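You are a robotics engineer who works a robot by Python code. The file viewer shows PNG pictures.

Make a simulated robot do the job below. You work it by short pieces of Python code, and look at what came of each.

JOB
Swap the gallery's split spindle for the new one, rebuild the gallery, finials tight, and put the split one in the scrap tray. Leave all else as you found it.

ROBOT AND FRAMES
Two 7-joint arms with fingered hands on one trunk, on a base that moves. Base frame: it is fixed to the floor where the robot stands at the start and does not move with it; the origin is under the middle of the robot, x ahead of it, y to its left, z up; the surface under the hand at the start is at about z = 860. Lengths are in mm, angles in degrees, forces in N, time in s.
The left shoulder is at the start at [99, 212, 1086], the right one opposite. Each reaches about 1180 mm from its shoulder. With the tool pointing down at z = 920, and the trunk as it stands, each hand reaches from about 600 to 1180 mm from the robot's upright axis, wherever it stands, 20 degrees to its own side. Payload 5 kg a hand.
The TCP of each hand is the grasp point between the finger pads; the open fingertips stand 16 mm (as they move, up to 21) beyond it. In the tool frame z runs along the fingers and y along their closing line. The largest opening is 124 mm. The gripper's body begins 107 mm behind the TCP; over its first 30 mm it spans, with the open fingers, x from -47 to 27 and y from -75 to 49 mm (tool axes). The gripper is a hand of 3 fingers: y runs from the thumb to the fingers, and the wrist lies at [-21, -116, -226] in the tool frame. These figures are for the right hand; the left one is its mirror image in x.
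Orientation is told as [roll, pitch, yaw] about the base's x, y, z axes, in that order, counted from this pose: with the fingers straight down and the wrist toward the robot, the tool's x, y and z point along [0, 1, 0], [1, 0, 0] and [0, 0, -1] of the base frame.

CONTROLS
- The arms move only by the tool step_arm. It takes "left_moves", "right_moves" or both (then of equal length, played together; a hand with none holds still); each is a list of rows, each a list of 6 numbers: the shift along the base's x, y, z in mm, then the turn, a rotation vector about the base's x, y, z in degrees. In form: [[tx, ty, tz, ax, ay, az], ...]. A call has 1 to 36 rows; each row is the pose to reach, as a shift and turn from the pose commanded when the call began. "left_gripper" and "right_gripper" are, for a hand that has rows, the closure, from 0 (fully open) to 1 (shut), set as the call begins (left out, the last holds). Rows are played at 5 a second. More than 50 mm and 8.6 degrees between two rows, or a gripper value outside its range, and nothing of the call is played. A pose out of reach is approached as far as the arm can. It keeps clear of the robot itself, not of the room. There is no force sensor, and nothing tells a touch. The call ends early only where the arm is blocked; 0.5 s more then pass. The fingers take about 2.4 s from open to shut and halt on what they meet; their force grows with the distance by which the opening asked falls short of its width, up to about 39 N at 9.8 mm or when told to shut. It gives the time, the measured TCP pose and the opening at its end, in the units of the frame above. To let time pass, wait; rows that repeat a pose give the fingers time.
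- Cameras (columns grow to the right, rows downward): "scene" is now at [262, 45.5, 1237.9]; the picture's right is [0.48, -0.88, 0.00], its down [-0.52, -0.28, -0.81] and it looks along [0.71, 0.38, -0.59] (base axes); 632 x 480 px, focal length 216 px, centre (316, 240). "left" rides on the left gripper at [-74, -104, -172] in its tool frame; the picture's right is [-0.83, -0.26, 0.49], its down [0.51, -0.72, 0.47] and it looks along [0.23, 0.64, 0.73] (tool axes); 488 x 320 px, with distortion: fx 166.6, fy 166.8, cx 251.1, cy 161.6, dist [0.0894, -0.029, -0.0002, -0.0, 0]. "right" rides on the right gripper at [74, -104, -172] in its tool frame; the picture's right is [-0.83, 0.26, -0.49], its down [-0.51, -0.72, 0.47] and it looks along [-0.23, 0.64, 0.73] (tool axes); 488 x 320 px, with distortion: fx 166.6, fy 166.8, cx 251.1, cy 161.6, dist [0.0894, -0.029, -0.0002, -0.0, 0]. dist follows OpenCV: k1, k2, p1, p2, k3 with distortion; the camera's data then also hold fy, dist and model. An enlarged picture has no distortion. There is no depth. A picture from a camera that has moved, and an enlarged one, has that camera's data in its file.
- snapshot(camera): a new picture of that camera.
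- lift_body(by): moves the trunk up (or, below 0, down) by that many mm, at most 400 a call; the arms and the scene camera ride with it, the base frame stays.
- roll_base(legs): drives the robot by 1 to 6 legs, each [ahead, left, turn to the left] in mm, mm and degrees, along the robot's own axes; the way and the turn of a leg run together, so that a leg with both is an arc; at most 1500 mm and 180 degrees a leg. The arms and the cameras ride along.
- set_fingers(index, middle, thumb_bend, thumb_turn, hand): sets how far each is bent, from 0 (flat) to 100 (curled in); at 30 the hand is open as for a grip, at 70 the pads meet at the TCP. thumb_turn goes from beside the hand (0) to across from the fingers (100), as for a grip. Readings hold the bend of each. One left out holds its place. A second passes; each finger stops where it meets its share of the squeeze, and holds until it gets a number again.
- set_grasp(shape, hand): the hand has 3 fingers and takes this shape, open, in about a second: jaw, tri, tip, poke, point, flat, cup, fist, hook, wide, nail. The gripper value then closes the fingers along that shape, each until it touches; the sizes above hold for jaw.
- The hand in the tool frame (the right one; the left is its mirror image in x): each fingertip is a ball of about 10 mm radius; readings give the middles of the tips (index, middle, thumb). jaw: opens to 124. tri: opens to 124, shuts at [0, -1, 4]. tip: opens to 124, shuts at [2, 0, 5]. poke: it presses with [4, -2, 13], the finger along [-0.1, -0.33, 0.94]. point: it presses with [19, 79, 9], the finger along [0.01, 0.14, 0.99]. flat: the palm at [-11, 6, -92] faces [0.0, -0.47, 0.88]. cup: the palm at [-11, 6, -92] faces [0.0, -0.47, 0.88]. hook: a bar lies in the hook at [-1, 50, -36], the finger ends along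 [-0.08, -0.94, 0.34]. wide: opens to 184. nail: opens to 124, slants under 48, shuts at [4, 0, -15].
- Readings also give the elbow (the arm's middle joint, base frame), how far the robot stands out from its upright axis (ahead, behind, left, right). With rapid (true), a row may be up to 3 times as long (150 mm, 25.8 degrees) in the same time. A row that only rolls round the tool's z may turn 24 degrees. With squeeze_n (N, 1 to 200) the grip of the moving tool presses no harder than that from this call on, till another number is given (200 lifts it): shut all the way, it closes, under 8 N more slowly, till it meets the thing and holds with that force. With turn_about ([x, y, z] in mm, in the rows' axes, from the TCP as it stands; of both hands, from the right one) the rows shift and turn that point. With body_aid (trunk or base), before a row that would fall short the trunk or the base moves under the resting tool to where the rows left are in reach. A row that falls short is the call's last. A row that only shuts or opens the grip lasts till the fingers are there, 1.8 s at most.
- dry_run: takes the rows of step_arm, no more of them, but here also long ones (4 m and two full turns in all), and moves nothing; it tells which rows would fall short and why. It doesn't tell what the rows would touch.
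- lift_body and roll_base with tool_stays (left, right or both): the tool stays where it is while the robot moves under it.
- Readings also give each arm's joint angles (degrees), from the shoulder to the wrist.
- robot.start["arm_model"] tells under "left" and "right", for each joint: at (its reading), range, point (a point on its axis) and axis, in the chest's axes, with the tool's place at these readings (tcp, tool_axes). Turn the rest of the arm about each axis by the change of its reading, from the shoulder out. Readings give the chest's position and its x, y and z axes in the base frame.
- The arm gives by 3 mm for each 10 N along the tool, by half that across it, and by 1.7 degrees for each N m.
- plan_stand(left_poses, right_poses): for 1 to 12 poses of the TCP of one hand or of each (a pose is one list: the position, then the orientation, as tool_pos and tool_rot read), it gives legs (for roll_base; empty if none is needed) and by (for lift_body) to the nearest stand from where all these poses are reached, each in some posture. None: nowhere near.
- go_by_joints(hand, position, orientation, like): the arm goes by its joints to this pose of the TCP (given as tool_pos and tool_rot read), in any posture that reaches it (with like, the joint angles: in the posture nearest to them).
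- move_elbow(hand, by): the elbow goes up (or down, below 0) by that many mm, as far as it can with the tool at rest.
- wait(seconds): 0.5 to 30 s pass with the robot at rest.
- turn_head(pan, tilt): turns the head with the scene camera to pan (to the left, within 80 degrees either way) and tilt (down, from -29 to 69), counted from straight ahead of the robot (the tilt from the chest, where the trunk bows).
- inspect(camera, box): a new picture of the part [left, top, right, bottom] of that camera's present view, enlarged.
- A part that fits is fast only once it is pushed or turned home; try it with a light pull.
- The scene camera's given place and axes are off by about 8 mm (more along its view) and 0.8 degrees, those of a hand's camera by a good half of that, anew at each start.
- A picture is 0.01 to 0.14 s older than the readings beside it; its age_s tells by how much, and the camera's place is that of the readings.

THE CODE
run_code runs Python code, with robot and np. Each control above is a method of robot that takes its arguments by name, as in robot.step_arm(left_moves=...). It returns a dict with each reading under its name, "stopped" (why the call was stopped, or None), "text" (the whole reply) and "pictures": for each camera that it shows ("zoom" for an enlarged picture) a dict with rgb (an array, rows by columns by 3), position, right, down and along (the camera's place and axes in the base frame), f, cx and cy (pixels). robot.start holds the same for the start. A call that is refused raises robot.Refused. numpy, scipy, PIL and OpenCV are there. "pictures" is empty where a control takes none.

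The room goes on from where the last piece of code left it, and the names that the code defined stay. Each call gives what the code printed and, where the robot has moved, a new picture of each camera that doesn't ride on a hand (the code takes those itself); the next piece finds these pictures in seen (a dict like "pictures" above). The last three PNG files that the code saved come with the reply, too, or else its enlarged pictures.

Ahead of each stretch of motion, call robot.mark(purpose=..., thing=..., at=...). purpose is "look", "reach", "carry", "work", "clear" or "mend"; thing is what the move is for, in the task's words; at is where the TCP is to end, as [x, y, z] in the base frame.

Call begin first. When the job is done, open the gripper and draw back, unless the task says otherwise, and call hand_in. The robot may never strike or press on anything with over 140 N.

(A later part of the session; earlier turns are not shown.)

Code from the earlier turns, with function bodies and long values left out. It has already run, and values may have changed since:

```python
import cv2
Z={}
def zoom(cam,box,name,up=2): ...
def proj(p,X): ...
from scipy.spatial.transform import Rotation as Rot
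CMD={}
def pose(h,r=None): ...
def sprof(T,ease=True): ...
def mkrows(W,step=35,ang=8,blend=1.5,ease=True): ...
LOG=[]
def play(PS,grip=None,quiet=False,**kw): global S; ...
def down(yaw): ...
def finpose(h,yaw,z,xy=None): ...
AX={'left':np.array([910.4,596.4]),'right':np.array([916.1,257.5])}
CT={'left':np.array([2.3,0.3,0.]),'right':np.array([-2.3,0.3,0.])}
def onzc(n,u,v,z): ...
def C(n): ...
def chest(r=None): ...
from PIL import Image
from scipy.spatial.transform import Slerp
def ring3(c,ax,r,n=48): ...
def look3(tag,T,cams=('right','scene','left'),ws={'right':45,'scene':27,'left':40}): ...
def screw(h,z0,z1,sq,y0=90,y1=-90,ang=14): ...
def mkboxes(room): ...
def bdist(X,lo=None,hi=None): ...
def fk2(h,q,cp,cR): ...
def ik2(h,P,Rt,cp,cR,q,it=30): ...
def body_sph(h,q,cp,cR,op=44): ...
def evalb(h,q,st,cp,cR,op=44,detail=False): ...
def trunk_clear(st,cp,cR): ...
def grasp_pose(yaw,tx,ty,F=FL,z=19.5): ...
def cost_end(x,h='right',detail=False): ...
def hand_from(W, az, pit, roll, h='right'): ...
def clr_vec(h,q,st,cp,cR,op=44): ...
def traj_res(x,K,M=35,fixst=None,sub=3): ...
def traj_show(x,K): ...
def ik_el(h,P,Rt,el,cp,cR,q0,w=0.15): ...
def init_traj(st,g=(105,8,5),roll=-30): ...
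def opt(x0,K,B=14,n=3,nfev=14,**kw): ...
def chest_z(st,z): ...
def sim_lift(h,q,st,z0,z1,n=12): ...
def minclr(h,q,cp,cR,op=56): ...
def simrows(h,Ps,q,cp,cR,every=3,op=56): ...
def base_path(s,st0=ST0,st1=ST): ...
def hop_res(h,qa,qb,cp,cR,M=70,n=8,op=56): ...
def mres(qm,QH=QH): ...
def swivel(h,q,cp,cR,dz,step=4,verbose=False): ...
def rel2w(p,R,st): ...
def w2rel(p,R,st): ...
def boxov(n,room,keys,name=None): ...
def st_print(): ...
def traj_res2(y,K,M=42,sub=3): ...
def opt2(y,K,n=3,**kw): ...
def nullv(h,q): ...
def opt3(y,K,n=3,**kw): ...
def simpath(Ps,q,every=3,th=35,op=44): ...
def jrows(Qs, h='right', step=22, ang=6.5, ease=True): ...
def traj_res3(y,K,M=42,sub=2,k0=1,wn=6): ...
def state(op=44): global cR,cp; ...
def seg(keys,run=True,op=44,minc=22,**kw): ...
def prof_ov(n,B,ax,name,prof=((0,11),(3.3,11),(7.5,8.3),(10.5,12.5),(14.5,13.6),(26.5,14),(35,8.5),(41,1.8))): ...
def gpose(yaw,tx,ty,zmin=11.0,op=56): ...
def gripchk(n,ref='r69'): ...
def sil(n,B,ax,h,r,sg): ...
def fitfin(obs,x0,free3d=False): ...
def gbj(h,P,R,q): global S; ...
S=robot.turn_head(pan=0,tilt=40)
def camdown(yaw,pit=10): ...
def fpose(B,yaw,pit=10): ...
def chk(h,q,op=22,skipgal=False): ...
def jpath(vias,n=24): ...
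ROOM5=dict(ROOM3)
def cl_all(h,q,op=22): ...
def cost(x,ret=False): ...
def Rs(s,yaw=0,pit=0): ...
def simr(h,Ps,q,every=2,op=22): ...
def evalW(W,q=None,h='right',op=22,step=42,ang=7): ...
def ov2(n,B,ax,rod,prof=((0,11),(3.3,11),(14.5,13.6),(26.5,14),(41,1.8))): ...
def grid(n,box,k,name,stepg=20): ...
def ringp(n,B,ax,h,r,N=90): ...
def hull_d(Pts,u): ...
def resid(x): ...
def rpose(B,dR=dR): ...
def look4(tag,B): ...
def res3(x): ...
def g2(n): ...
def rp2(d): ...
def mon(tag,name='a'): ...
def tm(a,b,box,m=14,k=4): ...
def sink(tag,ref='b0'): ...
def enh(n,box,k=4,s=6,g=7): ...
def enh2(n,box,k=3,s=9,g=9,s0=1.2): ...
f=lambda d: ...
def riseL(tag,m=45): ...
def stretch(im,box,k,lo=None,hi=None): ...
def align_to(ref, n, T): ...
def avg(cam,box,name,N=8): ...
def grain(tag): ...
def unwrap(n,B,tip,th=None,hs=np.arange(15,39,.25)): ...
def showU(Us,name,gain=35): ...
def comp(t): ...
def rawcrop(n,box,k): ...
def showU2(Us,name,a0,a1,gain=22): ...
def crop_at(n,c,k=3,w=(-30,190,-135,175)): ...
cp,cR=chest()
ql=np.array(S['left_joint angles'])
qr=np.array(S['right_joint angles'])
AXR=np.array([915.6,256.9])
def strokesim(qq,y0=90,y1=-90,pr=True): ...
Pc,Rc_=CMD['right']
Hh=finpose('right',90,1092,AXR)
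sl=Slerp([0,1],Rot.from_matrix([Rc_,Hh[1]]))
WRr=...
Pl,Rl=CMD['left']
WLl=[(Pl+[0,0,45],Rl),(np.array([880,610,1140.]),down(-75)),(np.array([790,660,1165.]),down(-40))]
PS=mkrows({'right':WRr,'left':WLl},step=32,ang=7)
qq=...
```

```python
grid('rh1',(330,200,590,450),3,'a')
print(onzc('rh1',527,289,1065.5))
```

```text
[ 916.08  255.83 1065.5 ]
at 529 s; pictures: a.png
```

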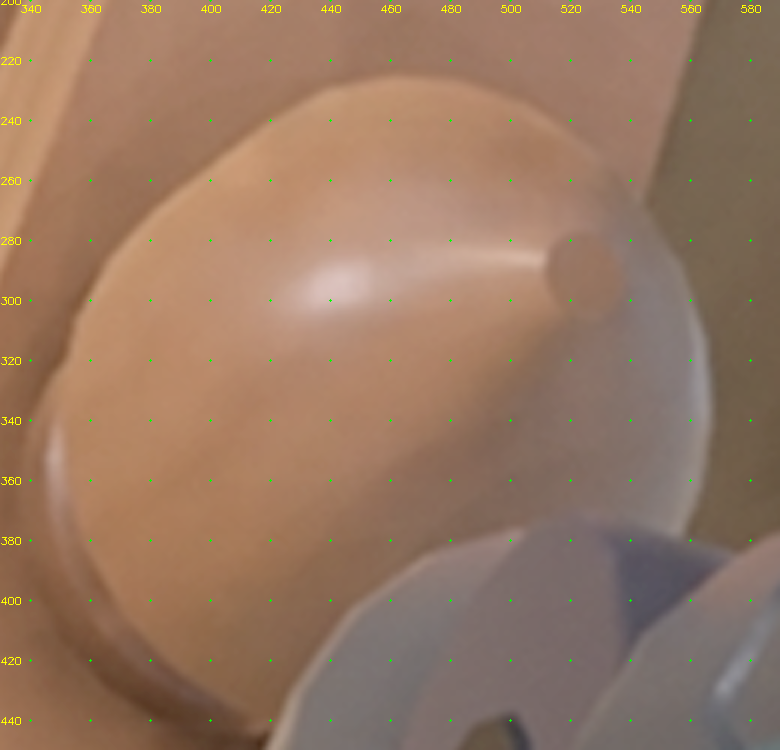

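```python
AX['right']=np.array([915.9,255.9]);AXR=AX['right']
play({'right':[finpose('right',90,zz,AXR) for zz in(1083,1068,1055,1048.6)]},quiet=True)
RB=[312,194,365,247];HB=[183,150,283,216]
def grainR(tag): avg('scene',RB,tag+'s',6);avg('right',HB,tag+'r',6)
grainR('R1')
robot.mark(purpose='work',thing='right finial, tighten',at=[float(v) for v in finpose('right',20,1048.5,AXR)[0]])
screw('right',1048.6,1048.5,39,y0=90,y1=20,ang=10)
grainR('R2');print(S['right_elbow'])
Image.fromarray(np.hstack([stretch(Z[x]['rgb'],(260,180,380,320),5) for x in('R0s','R1s','R2s')])).save('b.png')
Image.fromarray(np.hstack([Z[x]['rgb'].clip(0,255).astype(np.uint8) for x in('R1r','R2r')])).resize((1952,642),Image.LANCZOS).save('a.png')
```

```text
t534.0 right [ 917.7  264.  1048.4] [0.1, -0.3, 20.6] err [ 2.82  6.77 -0.1 ] [ 0.2  -0.25  0.6 ] open 8.7 [[7.0, 12.3, 3.3], [-16.5, 14.3, 5.0], [14.3, 1.7, -4.0]] q [76.2, 28.1, -42.9, 100.1, 42.5, -86.5, 26.3]
[545.2, -81.1, 1070.6]
at 534 s; pictures: scene, b.png, a.png
```

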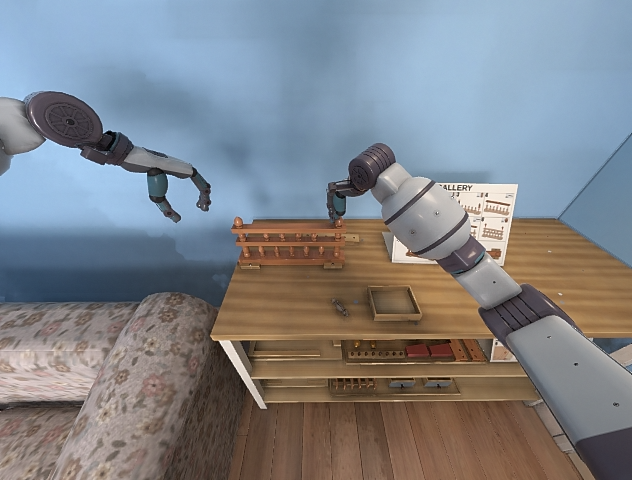

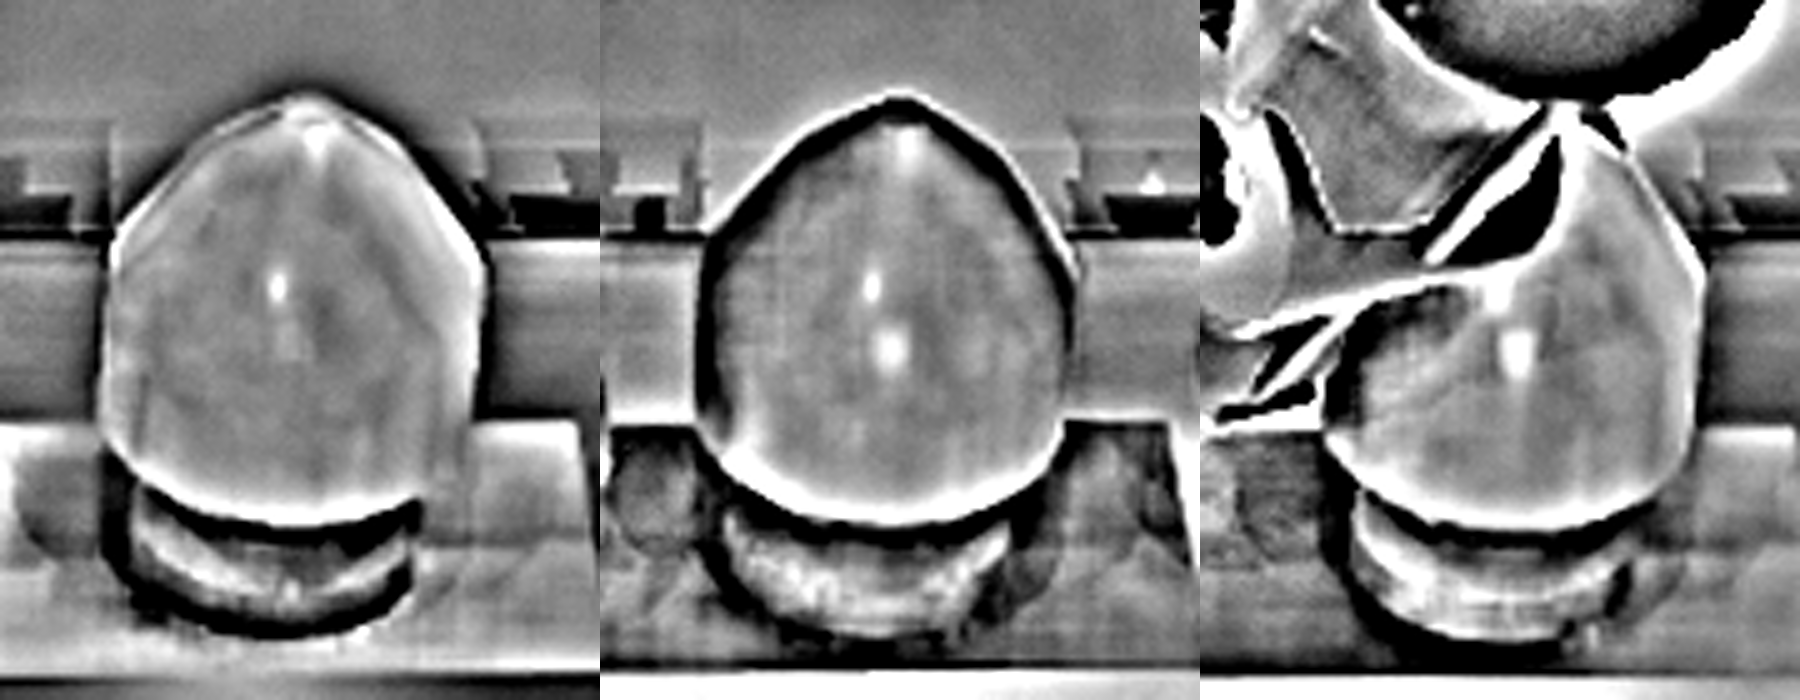

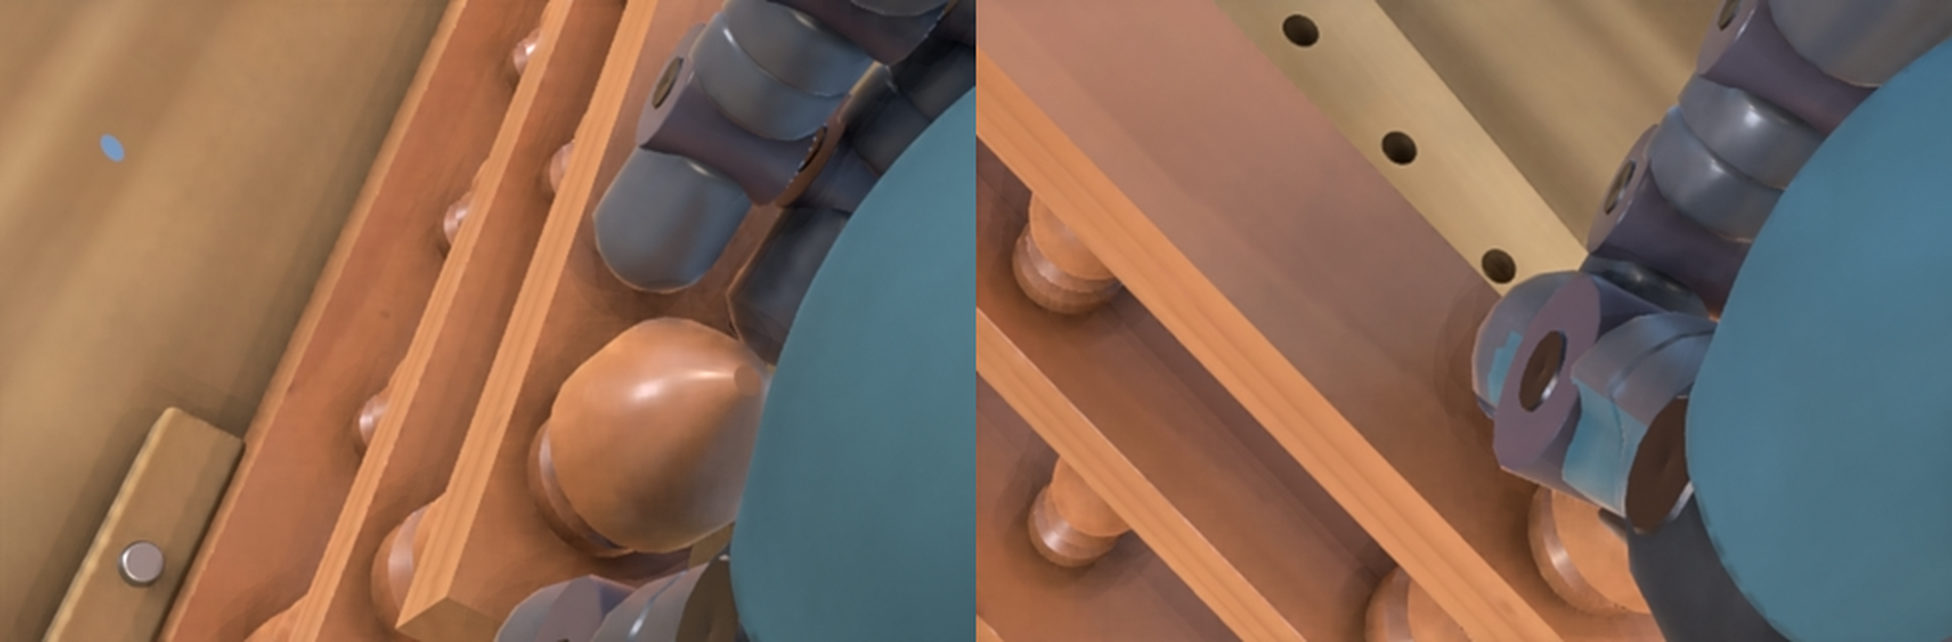

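```python
zoom('scene',[320,275,432,335],'sp1',up=2)
zoom('scene',[320,288,362,324],'sp2',up=2)
for c,r in LOG:
    if 'right' in c and 135<r['time_s']<215:
        print(r['time_s'],r['right_tool_pos'],r['right_tool_rot'],r['right_opening'],r['right_shape'])
```

```text
sp1 (480, 632, 3) {'position': array([ 320.8,  334.2, 1460.7]), 'right': array([ 0., -1.,  0.]), 'down': array([-0.64, -0.  , -0.77]), 'along': array([ 0.77, -0.  , -0.64]), 'f': np.float64(1221.3), 'cx': np.float64(-22.6), 'cy': np.float64(-126.8), 'age_s': np.float64(0.038), 'up': np.int64(2)}
sp2 (480, 632, 3) {'position': array([ 320.8,  334.2, 1460.7]), 'right': array([ 0., -1.,  0.]), 'down': array([-0.64, -0.  , -0.77]), 'along': array([ 0.77, -0.  , -0.64]), 'f': np.float64(2885.9), 'cx': np.float64(-17.3), 'cy': np.float64(-640.0), 'age_s': np.float64(0.038), 'up': np.int64(2)}
136.1 [914.0, 258.4, 1083.4] [0.0, 0.1, 0.2] 16.9 jaw
139.2 [792.9, 299.7, 893.4] [0.0, 0.0, 0.2] 17.0 jaw
140.3 [794.2, 301.2, 882.9] [0.0, 0.0, 0.2] 17.1 jaw
141.8 [794.3, 301.3, 882.9] [0.0, 0.0, 0.2] 48.0 jaw
146.8 [833.4, 488.8, 935.8] [77.9, -0.3, -93.8] 48.2 jaw
155.3 [880.2, 485.8, 923.3] [75.0, -0.2, -94.0] 33.3 jaw
156.6 [909.1, 483.2, 923.3] [75.0, -0.2, -94.0] 33.3 jaw
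158.0 [908.6, 483.2, 923.5] [75.0, -0.2, -94.0] 16.5 jaw
159.2 [909.8, 481.3, 937.3] [75.0, -0.2, -93.9] 15.8 jaw
160.7 [855.9, 485.7, 940.9] [74.9, -0.2, -93.9] 16.6 jaw
164.1 [704.1, 255.5, 881.4] [-13.0, 0.0, -55.2] 16.6 jaw
164.8 [703.8, 255.1, 878.1] [-12.9, -0.1, -55.2] 16.5 jaw
166.6 [703.9, 255.2, 878.4] [-12.9, -0.1, -55.2] 38.4 jaw
169.7 [829.9, 172.1, 1010.4] [65.1, 0.1, -65.7] 35.9 jaw
175.0 [1002.6, 160.4, 952.4] [72.1, 0.0, -65.6] 35.9 jaw
177.9 [1029.1, 172.5, 914.4] [70.7, 0.1, -65.9] 33.8 jaw
178.5 [1029.2, 170.3, 914.1] [70.6, 0.1, -65.8] 33.8 jaw
179.7 [1029.2, 170.0, 914.0] [70.6, 0.1, -66.0] 15.7 jaw
181.2 [1029.4, 172.1, 941.1] [70.9, 0.1, -65.8] 13.0 jaw
185.2 [848.5, 489.6, 938.7] [71.0, -0.1, -94.1] 15.6 jaw
186.8 [909.0, 480.2, 936.6] [68.5, -0.3, -94.1] 14.3 jaw
188.2 [909.5, 480.3, 927.3] [68.4, -0.2, -94.1] 14.9 jaw
189.4 [903.7, 480.2, 931.4] [65.7, 0.0, -94.0] 15.0 jaw
190.8 [904.4, 482.8, 925.7] [63.7, 0.3, -93.8] 15.2 jaw
191.8 [905.4, 480.2, 918.0] [63.8, 0.4, -93.9] 15.2 jaw
193.2 [904.3, 479.9, 919.3] [63.8, 0.4, -94.0] 31.1 jaw
194.7 [829.9, 484.6, 943.1] [63.4, 0.4, -93.9] 31.4 jaw
211.3 [794.9, 301.8, 938.7] [0.0, 0.1, 0.1] 49.8 jaw
at 534 s; pictures: sp1.png, sp2.png
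```

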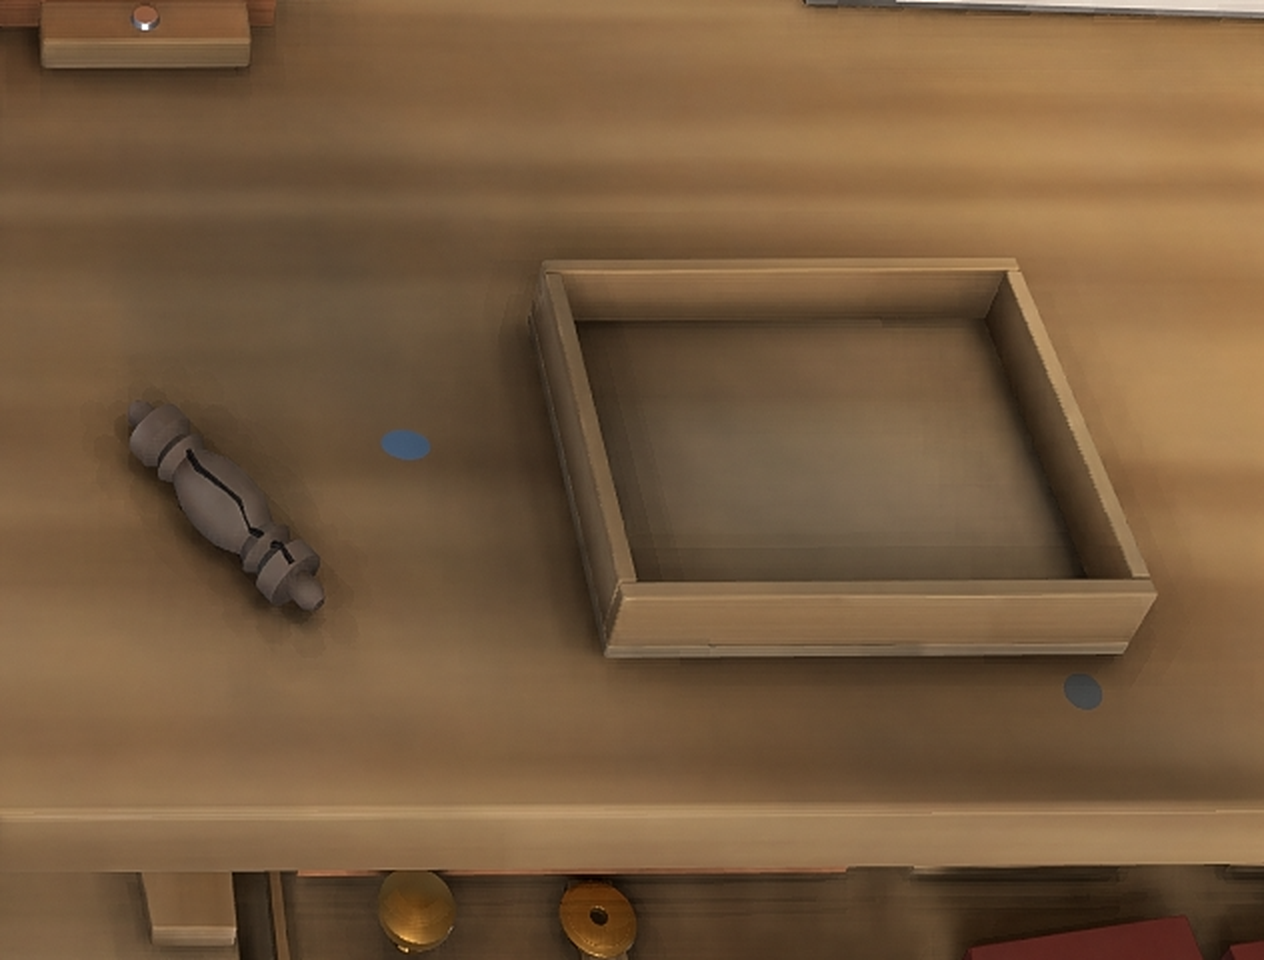

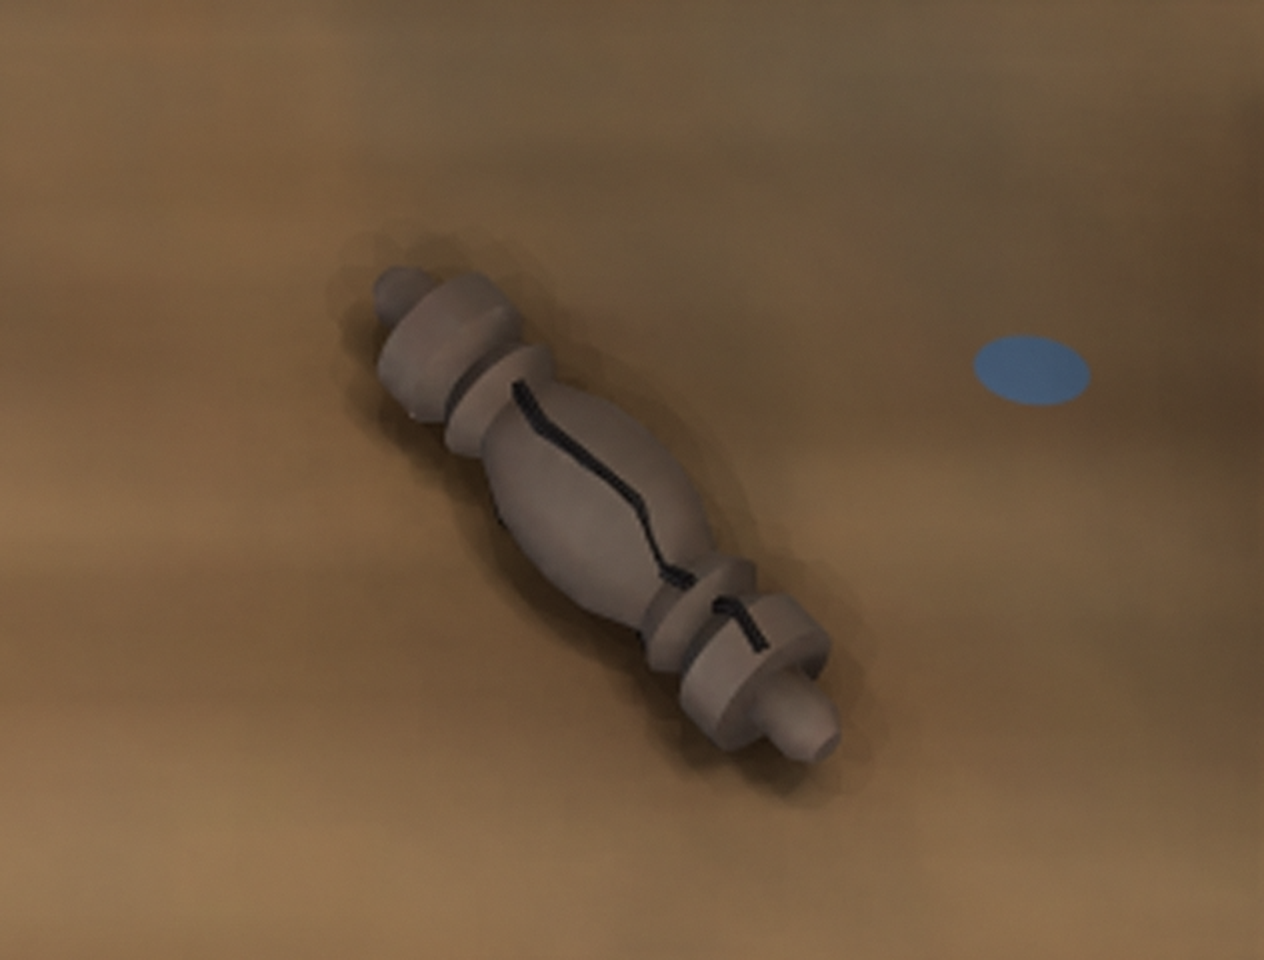

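```python
e1=onzc('sp2',392,282,869.5);e2=onzc('sp2',822,745,869.5);c_=onzc('sp2',598,503,870);print(e1,e2,c_,np.linalg.norm(e1-e2),np.degrees(np.arctan2(*(e1-e2)[1::-1])))
b1,b2=onzc('sp1',606,657,859.7),onzc('sp1',1122,654,859.7);print('foot',b1,b2)
for zz in(885,890,893): print(zz,[onzc('sp1',u,v,zz).round(1) for u,v in((543,260),(1017,258),(1157,594),(623,594))])
for zz in(862,864,866): print(zz,[onzc('sp1',u,v,zz).round(1) for u,v in((578,322),(985,318))])
print('inner rim',[onzc('sp1',u,v,890).round(1) for u,v in((560,272),(1004,270),(1135,577),(636,579))])
```

```text
[731.55 281.92 869.5 ] [670.07 236.12 869.5 ] [700.81 259.24 870.  ] 76.66198647847496 36.682501694052675
foot [660.78 158.88 859.7 ] [662.82  20.22 859.7 ]
885 [array([773.2, 159.8, 885. ]), array([775.2,  18.9, 885. ]), array([665.4,  17.9, 885. ]), array([664.2, 158.1, 885. ])]
890 [array([769.3, 161.3, 890. ]), array([771.3,  21.6, 890. ]), array([662.4,  20.6, 890. ]), array([661.2, 159.6, 890. ])]
893 [array([766.9, 162.2, 893. ]), array([768.9,  23.2, 893. ]), array([660.6,  22.2, 893. ]), array([659.4, 160.5, 893. ])]
862 [array([768.2, 146.6, 862. ]), array([770.8,  23.5, 862. ])]
864 [array([766.7, 147.2, 864. ]), array([769.2,  24.5, 864. ])]
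866 [array([765.2, 147.8, 866. ]), array([767.7,  25.6, 866. ])]
inner rim [array([765. , 157.1, 890. ]), array([766.8,  26.8, 890. ]), array([667.3,  24.6, 890. ]), array([665.6, 155.3, 890. ])]
at 534 s; pictures: none, as the robot has not moved
```

```python
cp,cR=chest();qr=np.array(S['right_joint angles'])
ROOM6=dict(ROOM5);ROOM6.pop('split');BN,BLO,BHI=mkboxes(ROOM6);FLR=BN.index('floor')
SP=np.array([700.1,259.3,871.2])
def gp(yaw,xy,z): R=down(yaw);return (np.r_[xy,z]-R@np.array([-2.5,0,0]),R)
Pc,Rc_=CMD['right']
for yw in(-53.3,126.7):
    d=yw-20
    W=[(Pc+[0,0,38],Rc_),(np.array([870,258,1108.]),down(20+d*.2)),(np.array([760,259,1040.]),down(20+d*.65)),gp(yw,SP[:2],945),gp(yw,SP[:2],915)]
    Ps=mkrows({'right':W},step=34,ang=8)['right'];print(yw,len(Ps));qq=simr('right',Ps,qr,every=2,op=46)
    for T in(gp(yw,SP[:2],878),gp(yw,SP[:2],935),gp(yw,[708,175],940),gp(yw,[716,90.5],930),gp(yw,[716,90.5],883)):
        qq,e=ik2('right',*T,cp,cR,qq);print('  ',qq.round(),round(e,1),fk2('right',qq,cp,cR)[2][3].round(),chk('right',qq,22))
```

```text
-53.3 13
1 [ 78  29 -42 103  44 -90  28] 0.0 [ 905  257 1081] el [ 549  -87 1083] ((-1, 'idx', 'rfin'), (273, 'elb'), 632)
3 [  77   28  -43  111   36 -102   46] 0.0 [ 863  258 1095] el [ 549  -83 1079] ((13, 'mid', 'rfin'), (269, 'elb'), 584)
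5 [  74   27  -45  118   28 -113   62] 0.0 [ 812  259 1072] el [ 538  -74 1055] ((37, 'midD', 'rfin'), (256, 'elb'), 537)
7 [  90   36  -71  122   40 -113   98] 0.0 [ 764  259 1035] el [ 560 -128 1160] ((73, 'idxD', 'gal'), (239, 'bulb2'), 507)
9 [ 101   34  -91  123   50 -113  126] 0.0 [726 260 983] el [ 584 -117 1225] ((91, 'mid', 'tray'), (230, 'bulb2'), 502)
11 [ 101   31  -99  122   53 -113  142] 0.0 [702 261 928] el [ 594  -97 1220] ((52, 'midD', 'tray'), (226, 'bulb2'), 513)
12 [ 101   31 -100  121   52 -112  142] 0.0 [702 261 915] el [ 594  -96 1213] ((40, 'idx', 'top'), (226, 'bulb2'), 516)
   [  98.   31. -102.  119.   49. -110.  143.] 0.0 [ 591.  -92. 1195.] ((3, 'idx', 'top'), (224, 'bulb2'), 529)
   [ 102.   32.  -98.  122.   54. -113.  142.] 0.0 [ 595.  -97. 1223.] ((60, 'idx', 'top'), (226, 'bulb2'), 511)
   [ 104.   42. -100.  125.   51. -109.  136.] 0.0 [ 548. -173. 1242.] ((30, 'idx', 'tray'), (227, 'bulb2'), 487)
   [ 104.   53. -102.  126.   47. -102.  129.] 0.0 [ 490. -236. 1252.] ((20, 'idx', 'tray'), (240, 'bulb1'), 481)
   [ 101.   52. -104.  124.   43.  -99.  130.] 0.0 [ 493. -230. 1231.] ((-27, 'idx', 'tray'), (240, 'bulb1'), 497)
126.7 17
1 [ 78  29 -42 102  45 -90  26] 0.0 [ 908  257 1080] el [ 549  -88 1084] ((-1, 'idx', 'rfin'), (273, 'elb'), 637)
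3 [ 78  31 -40 104  56 -88  13] 0.0 [ 879  258 1100] el [ 543 -105 1092] ((17, 'mid', 'rfin'), (283, 'elb'), 627)
5 [ 77  33 -39 105  66 -87  -1] 0.0 [ 844  258 1092] el [ 530 -120 1086] ((20, 'mid', 'rfin'), (288, 'elb'), 617)
7 [ 74  35 -39 106  75 -86 -15] 0.0 [ 808  259 1070] el [ 515 -131 1075] ((52, 'mid', 'gal'), (289, 'elb'), 610)
9 [ 72  35 -39 107  83 -88 -29] 0.0 [ 772  259 1046] el [ 505 -136 1065] ((84, 'mid', 'gal'), (287, 'elb'), 608)
11 [ 70  35 -41 106  89 -91 -44] 0.0 [ 742  259 1012] el [ 497 -134 1053] ((117, 'thb', 'tray'), (282, 'elb'), 612)
13 [ 69  35 -44 105  93 -96 -58] 0.0 [716 258 972] el [ 492 -129 1040] ((84, 'thb', 'tray'), (275, 'elb'), 620)
15 [ 67  34 -47 103  93 -98 -69] 0.0 [698 258 928] el [ 485 -123 1027] ((53, 'idx', 'top'), (267, 'elb'), 629)
16 [ 66  34 -47 103  92 -97 -70] 0.0 [698 258 915] el [ 481 -123 1023] ((40, 'idx', 'top'), (265, 'elb'), 632)
   [ 64.  34. -48. 101.  90. -96. -72.] 0.0 [ 471. -122. 1011.] ((3, 'idx', 'top'), (259, 'elb'), 642)
   [ 67.  34. -46. 103.  93. -98. -68.] 0.0 [ 487. -123. 1029.] ((60, 'idx', 'top'), (267, 'elb'), 627)
   [  66.   41.  -43.  103.   97. -101.  -74.] 0.0 [ 458. -172. 1047.] ((31, 'thb', 'tray'), (300, 'elb'), 632)
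   [  64.   47.  -40.   99.   99. -102.  -83.] 0.0 [ 427. -212. 1065.] ((20, 'idx', 'tray'), (328, 'elb'), 651)
   [  61.   46.  -41.   97.   96. -100.  -86.] 0.0 [ 418. -208. 1050.] ((-27, 'idx', 'tray'), (322, 'elb'), 663)
at 534 s; pictures: none, as the robot has not moved
```

```python
yw=126.7;d=yw-20
W=[(Pc+[0,0,54],Rc_),(np.array([862,258,1110.]),down(20+d*.25)),(np.array([755,259,1035.]),down(20+d*.75)),gp(yw,SP[:2],950),gp(yw,SP[:2],918)]
Ps=[CMD['right']]+mkrows({'right':W},step=32,ang=8)['right'];qq=simr('right',Ps,qr,every=1,op=46)
for T in(gp(yw,[716,90.5],930),gp(yw,[716,90.5],883)):
    qq,e=ik2('right',*T,cp,cR,qq);n,X,r,_=body_sph('right',qq,cp,cR,44);print('sheet',(bdist(X)-r[:,None])[:,BN.index('sheet')].min().round())
```

```text
0 [ 76  29 -43 101  43 -87  26] 0.0 [ 915  257 1048] el [ 541  -87 1070] ((2, 'idx', 'rfin'), (268, 'elb'), 643)
1 [ 77  29 -42 101  43 -88  27] 0.0 [ 915  257 1061] el [ 546  -86 1076] ((2, 'idx', 'rfin'), (270, 'elb'), 643)
2 [ 78  29 -42 101  44 -90  27] 0.0 [ 913  257 1083] el [ 552  -85 1086] ((4, 'idx', 'rfin'), (273, 'elb'), 640)
3 [ 79  29 -41 102  48 -90  24] 0.0 [ 904  257 1097] el [ 553  -89 1092] ((15, 'idx', 'rfin'), (277, 'elb'), 635)
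4 [ 79  30 -40 103  53 -89  17] 0.0 [ 892  258 1106] el [ 550  -97 1095] ((23, 'mid', 'rfin'), (281, 'elb'), 632)
5 [ 79  31 -39 103  58 -88  10] 0.0 [ 876  258 1107] el [ 545 -106 1095] ((24, 'mid', 'rfin'), (285, 'elb'), 628)
6 [ 78  32 -39 104  63 -87   3] 0.0 [ 861  258 1104] el [ 539 -112 1093] ((21, 'mid', 'rfin'), (287, 'elb'), 624)
7 [ 77  33 -38 104  68 -87  -4] 0.0 [ 845  258 1097] el [ 533 -118 1089] ((24, 'mid', 'rfin'), (288, 'elb'), 622)
8 [ 76  33 -38 104  73 -87 -11] 0.0 [ 830  258 1087] el [ 527 -123 1084] ((34, 'mid', 'rfin'), (288, 'elb'), 621)
9 [ 75  34 -38 104  77 -87 -18] 0.0 [ 814  258 1076] el [ 522 -126 1079] ((51, 'mid', 'rfin'), (288, 'elb'), 621)
10 [ 74  34 -39 104  81 -88 -25] 0.0 [ 798  259 1065] el [ 518 -127 1074] ((62, 'mid', 'gal'), (287, 'elb'), 621)
11 [ 73  34 -39 104  84 -90 -32] 0.0 [ 783  259 1055] el [ 514 -128 1070] ((76, 'mid', 'gal'), (285, 'elb'), 622)
12 [ 73  34 -40 104  88 -92 -38] 0.0 [ 767  259 1042] el [ 511 -127 1065] ((94, 'mid', 'gal'), (284, 'elb'), 622)
13 [ 72  34 -40 104  90 -93 -45] 0.0 [ 751  259 1025] el [ 507 -127 1058] ((113, 'thbI', 'gal'), (281, 'elb'), 623)
14 [ 71  34 -42 104  92 -95 -52] 0.0 [ 735  259 1004] el [ 503 -126 1051] ((110, 'thb', 'tray'), (277, 'elb'), 623)
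15 [ 69  34 -43 104  93 -97 -59] 0.0 [719 258 980] el [ 497 -124 1042] ((91, 'thb', 'tray'), (273, 'elb'), 624)
16 [ 68  34 -45 103  94 -99 -66] 0.0 [706 258 954] el [ 493 -120 1034] ((73, 'thb', 'tray'), (268, 'elb'), 628)
17 [ 67  34 -46 103  93 -99 -68] 0.0 [698 258 930] el [ 485 -122 1026] ((55, 'idx', 'top'), (265, 'elb'), 628)
18 [ 66  34 -46 103  92 -98 -69] 0.0 [698 258 918] el [ 481 -122 1021] ((43, 'idx', 'top'), (263, 'elb'), 631)
sheet 51.0
sheet 50.0
at 534 s; pictures: none, as the robot has not moved
```

```python
robot.mark(purpose='reach',thing='split spindle',at=[float(v) for v in gp(yw,SP[:2],878)[0]])
play({'right':Ps},grip={'right':0.64})
avg('scene',RB,'R3s',6)
Image.fromarray(np.hstack([stretch(Z[x]['rgb'],(260,180,380,320),5) for x in('R0s','R3s')])).save('b.png')
look3('p1',SP,cams=('right',),ws={'right':50})
im=ov2('rp1',None,(0,0,1),None);axs_=np.array([np.cos(np.radians(36.7)),np.sin(np.radians(36.7)),0])
for h_,r_ in((-38,2),(-30,10),(0,11.5),(30,10),(38,2)): cv2.polylines(im,[np.round(proj(C('rp1'),ring3(SP+axs_*h_,axs_,r_))*8).astype(np.int32)],True,(255,255,0),1,cv2.LINE_AA,3)
Image.fromarray(im).save('a.png')
```

```text
t538.9 right [698.5 256.9 919.1] [-0.1, 0.1, 126.6] err [ 0.4  -0.91  1.1 ] [-0.02 -0.14 -0.1 ] open 46.9 [[8.1, 31.7, 6.0], [-15.8, 31.9, 4.6], [-0.8, -33.4, 2.8]] q [65.4, 33.0, -45.5, 102.6, 91.2, -98.6, -69.3]
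at 539 s; pictures: scene, b.png, a.png
```

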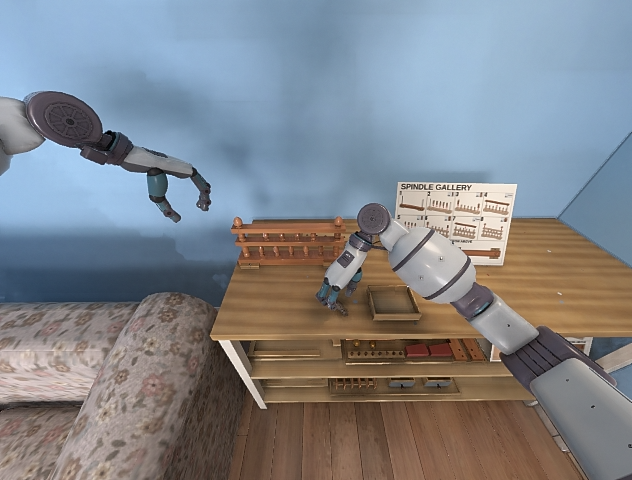

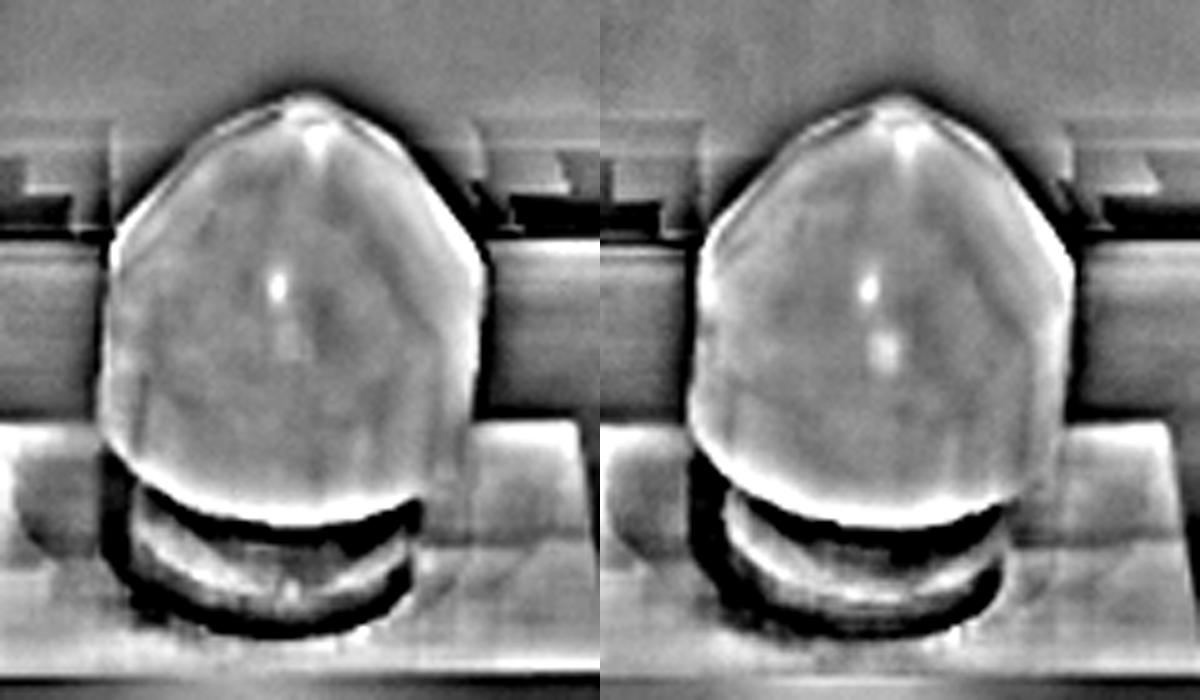

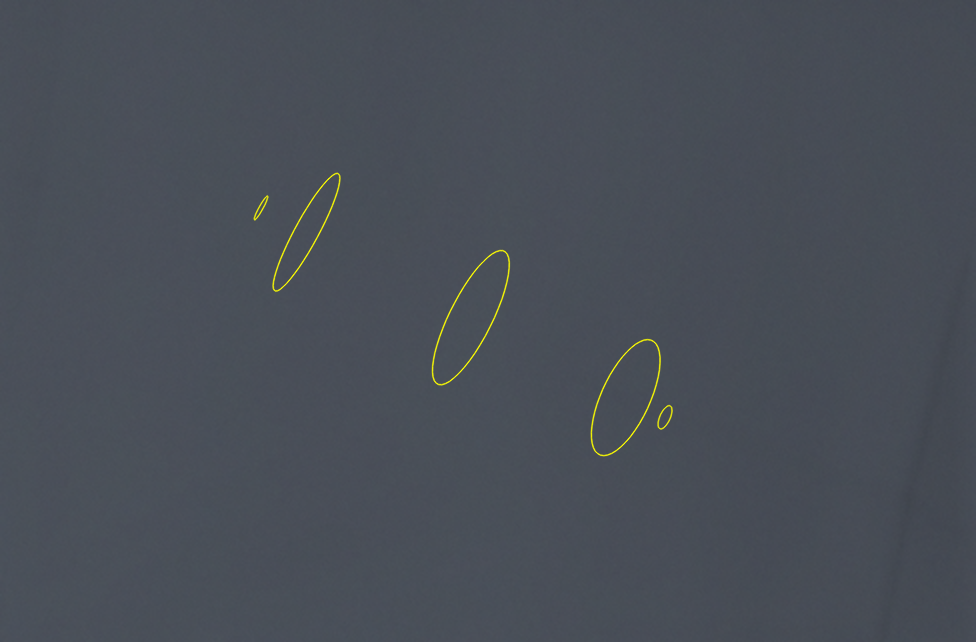

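```python
zoom('scene',[305,272,375,325],'sp3',up=2)
im=ov2('sp3',None,(0,0,1),None);P,R=pose('right')
for t_ in S['right_fingertips']:
    X=P+R@np.array(t_);cv2.circle(im,tuple(np.round(proj(C('sp3'),X)).astype(int)),int(10*Z['sp3']['f']*2/680),(0,255,0),1)
for h_,r_ in((-38,2),(-30,10),(0,11.5),(30,10),(38,2)): cv2.polylines(im,[np.round(proj(C('sp3'),ring3(SP+axs_*h_,axs_,r_))*8).astype(np.int32)],True,(255,255,0),1,cv2.LINE_AA,3)
Image.fromarray(im).save('sp3.png')
```

```text
sp3 (480, 632, 3) {'position': array([ 319.7,  331.5, 1460.8]), 'right': array([-0., -1.,  0.]), 'down': array([-0.64,  0.  , -0.77]), 'along': array([ 0.77, -0.  , -0.64]), 'f': np.float64(1954.1), 'cx': np.float64(99.3), 'cy': np.float64(-288.2), 'age_s': np.float64(0.044), 'up': np.int64(2)}
at 539 s; pictures: sp3.png
```

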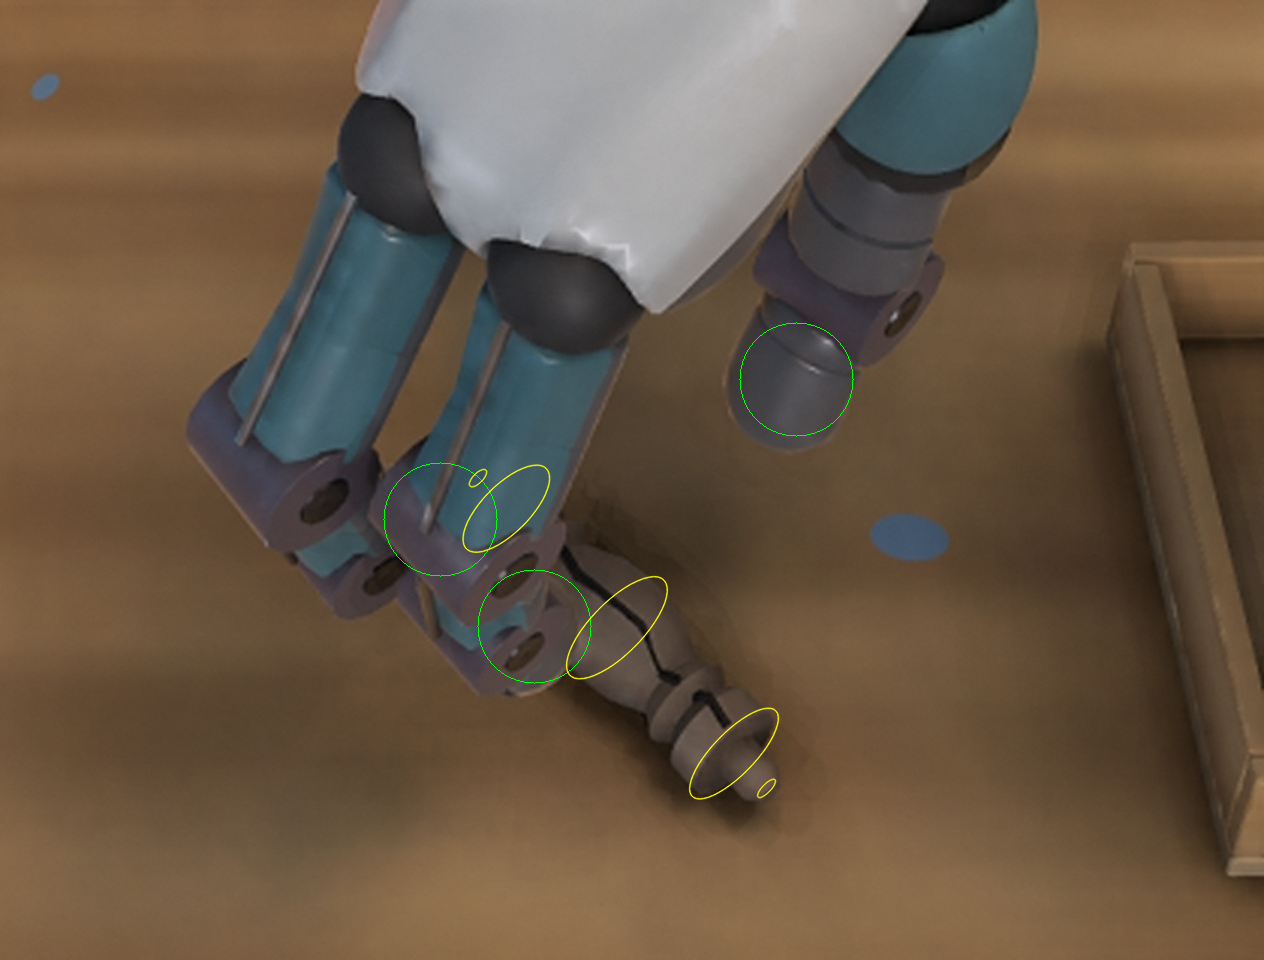

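```python
xy=SP[:2]+[0.5,-0.3]
play({'right':[gp(yw,xy,zz) for zz in(908,894,883,878)]},quiet=True)
play({'right':[CMD['right']]},grip={'right':1},squeeze_n=7)
zoom('scene',[305,272,375,325],'sp4',up=2)
```

```text
t542.1 right [699.6 258.2 878. ] [-0.1, 0.1, 126.5] err [1.   0.69 0.  ] [-0.02 -0.14 -0.2 ] open 13.6 [[7.5, 13.2, 5.0], [-15.8, 14.3, 5.6], [0.2, -21.2, 3.3]] q [63.7, 33.2, -47.3, 100.7, 89.3, -96.1, -72.3]
sp4 (480, 632, 3) {'position': array([ 320.5,  331.5, 1459.5]), 'right': array([-0., -1.,  0.]), 'down': array([-0.64,  0.  , -0.77]), 'along': array([ 0.77, -0.  , -0.64]), 'f': np.float64(1954.1), 'cx': np.float64(99.3), 'cy': np.float64(-288.2), 'age_s': np.float64(0.047), 'up': np.int64(2)}
at 542 s; pictures: scene, sp4.png
```

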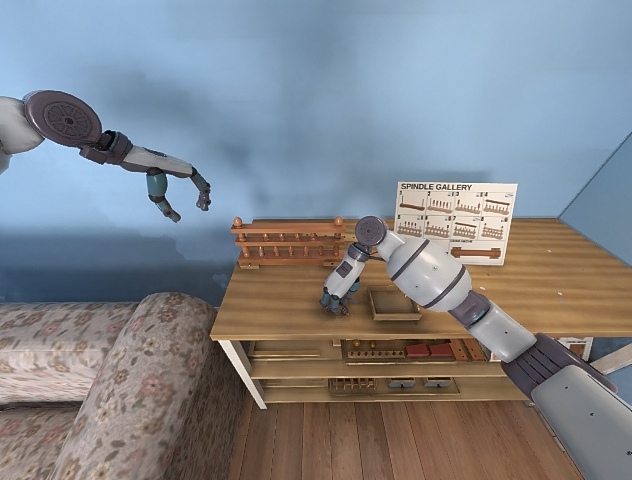

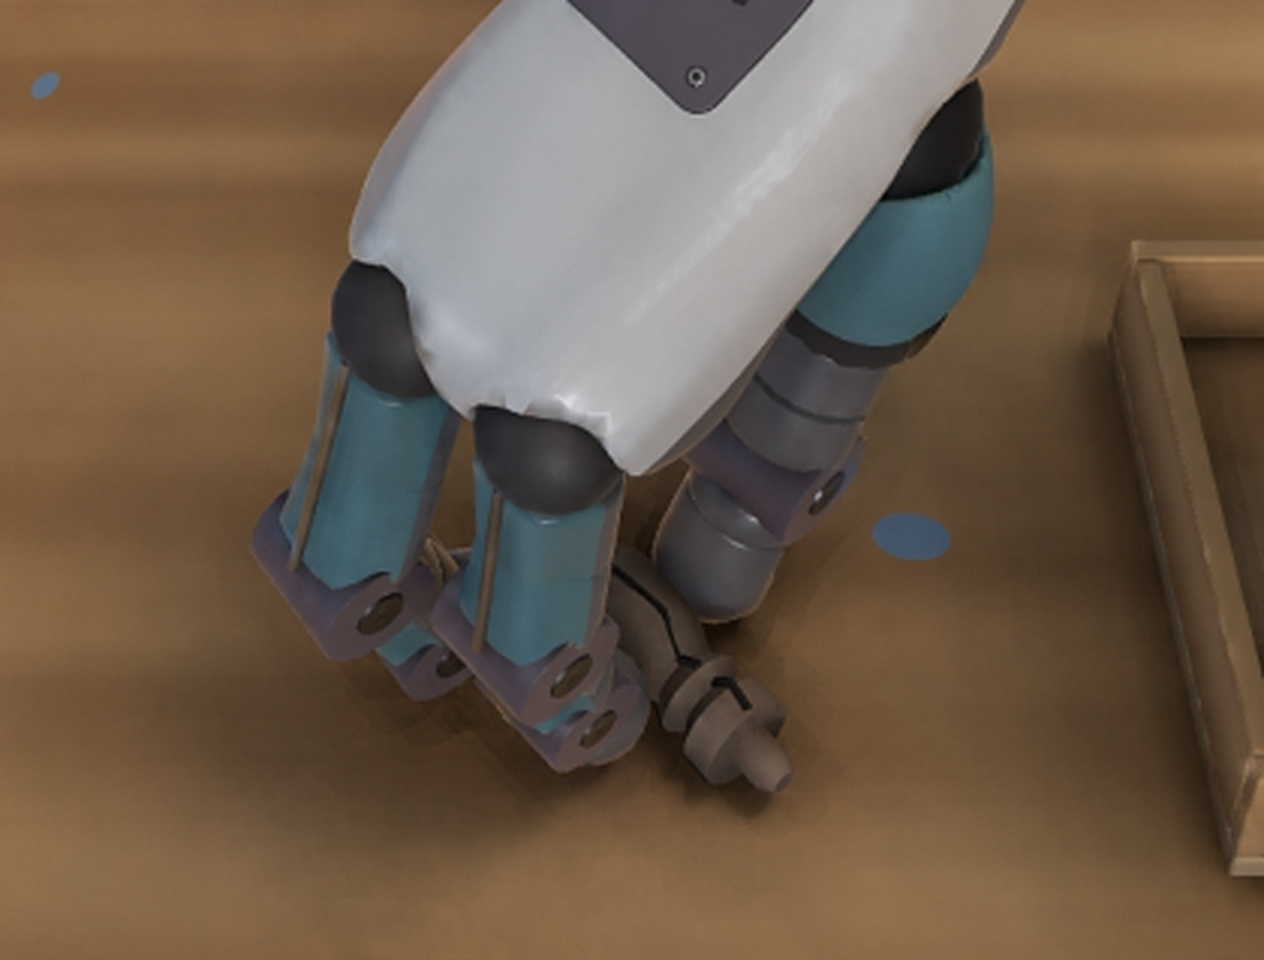

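```python
TC=np.array([715.,91.])
robot.mark(purpose='carry',thing='split spindle to the scrap tray',at=[float(v) for v in gp(yw,TC,883.5)[0]])
W=[gp(yw,xy,912),gp(yw,xy+[2,-30],932),gp(yw,TC+[-2,25],932),gp(yw,TC,914),gp(yw,TC,898)]
Ps=mkrows({'right':W},step=22,ang=8)['right'];print([np.round(p[0]).astype(int).tolist() for p in Ps])
play({'right':Ps})
zoom('scene',[355,265,432,325],'sp5',up=2)
```

```text
[[699, 258, 887], [699, 254, 903], [700, 242, 918], [701, 225, 927], [703, 204, 931], [705, 183, 932], [707, 161, 932], [709, 139, 931], [711, 119, 927], [712, 101, 919], [713, 90, 907], [713, 90, 898]]
t544.9 right [713.5  90.2 897.2] [-0.1, 0.0, 126.6] err [ 0.5   0.69 -0.8 ] [ 0.06 -0.08 -0.1 ] open 13.3 [[9.0, 13.1, 5.0], [-16.5, 13.5, 5.1], [-0.4, -20.8, 3.7]] q [61.5, 45.9, -39.7, 98.2, 96.4, -101.5, -84.7]
sp5 (480, 632, 3) {'position': array([ 320.4,  331.6, 1459.5]), 'right': array([-0., -1.,  0.]), 'down': array([-0.64,  0.  , -0.77]), 'along': array([ 0.77, -0.  , -0.64]), 'f': np.float64(1731.5), 'cx': np.float64(-304.0), 'cy': np.float64(-200.0), 'age_s': np.float64(0.017), 'up': np.int64(2)}
at 545 s; pictures: scene, sp5.png
```

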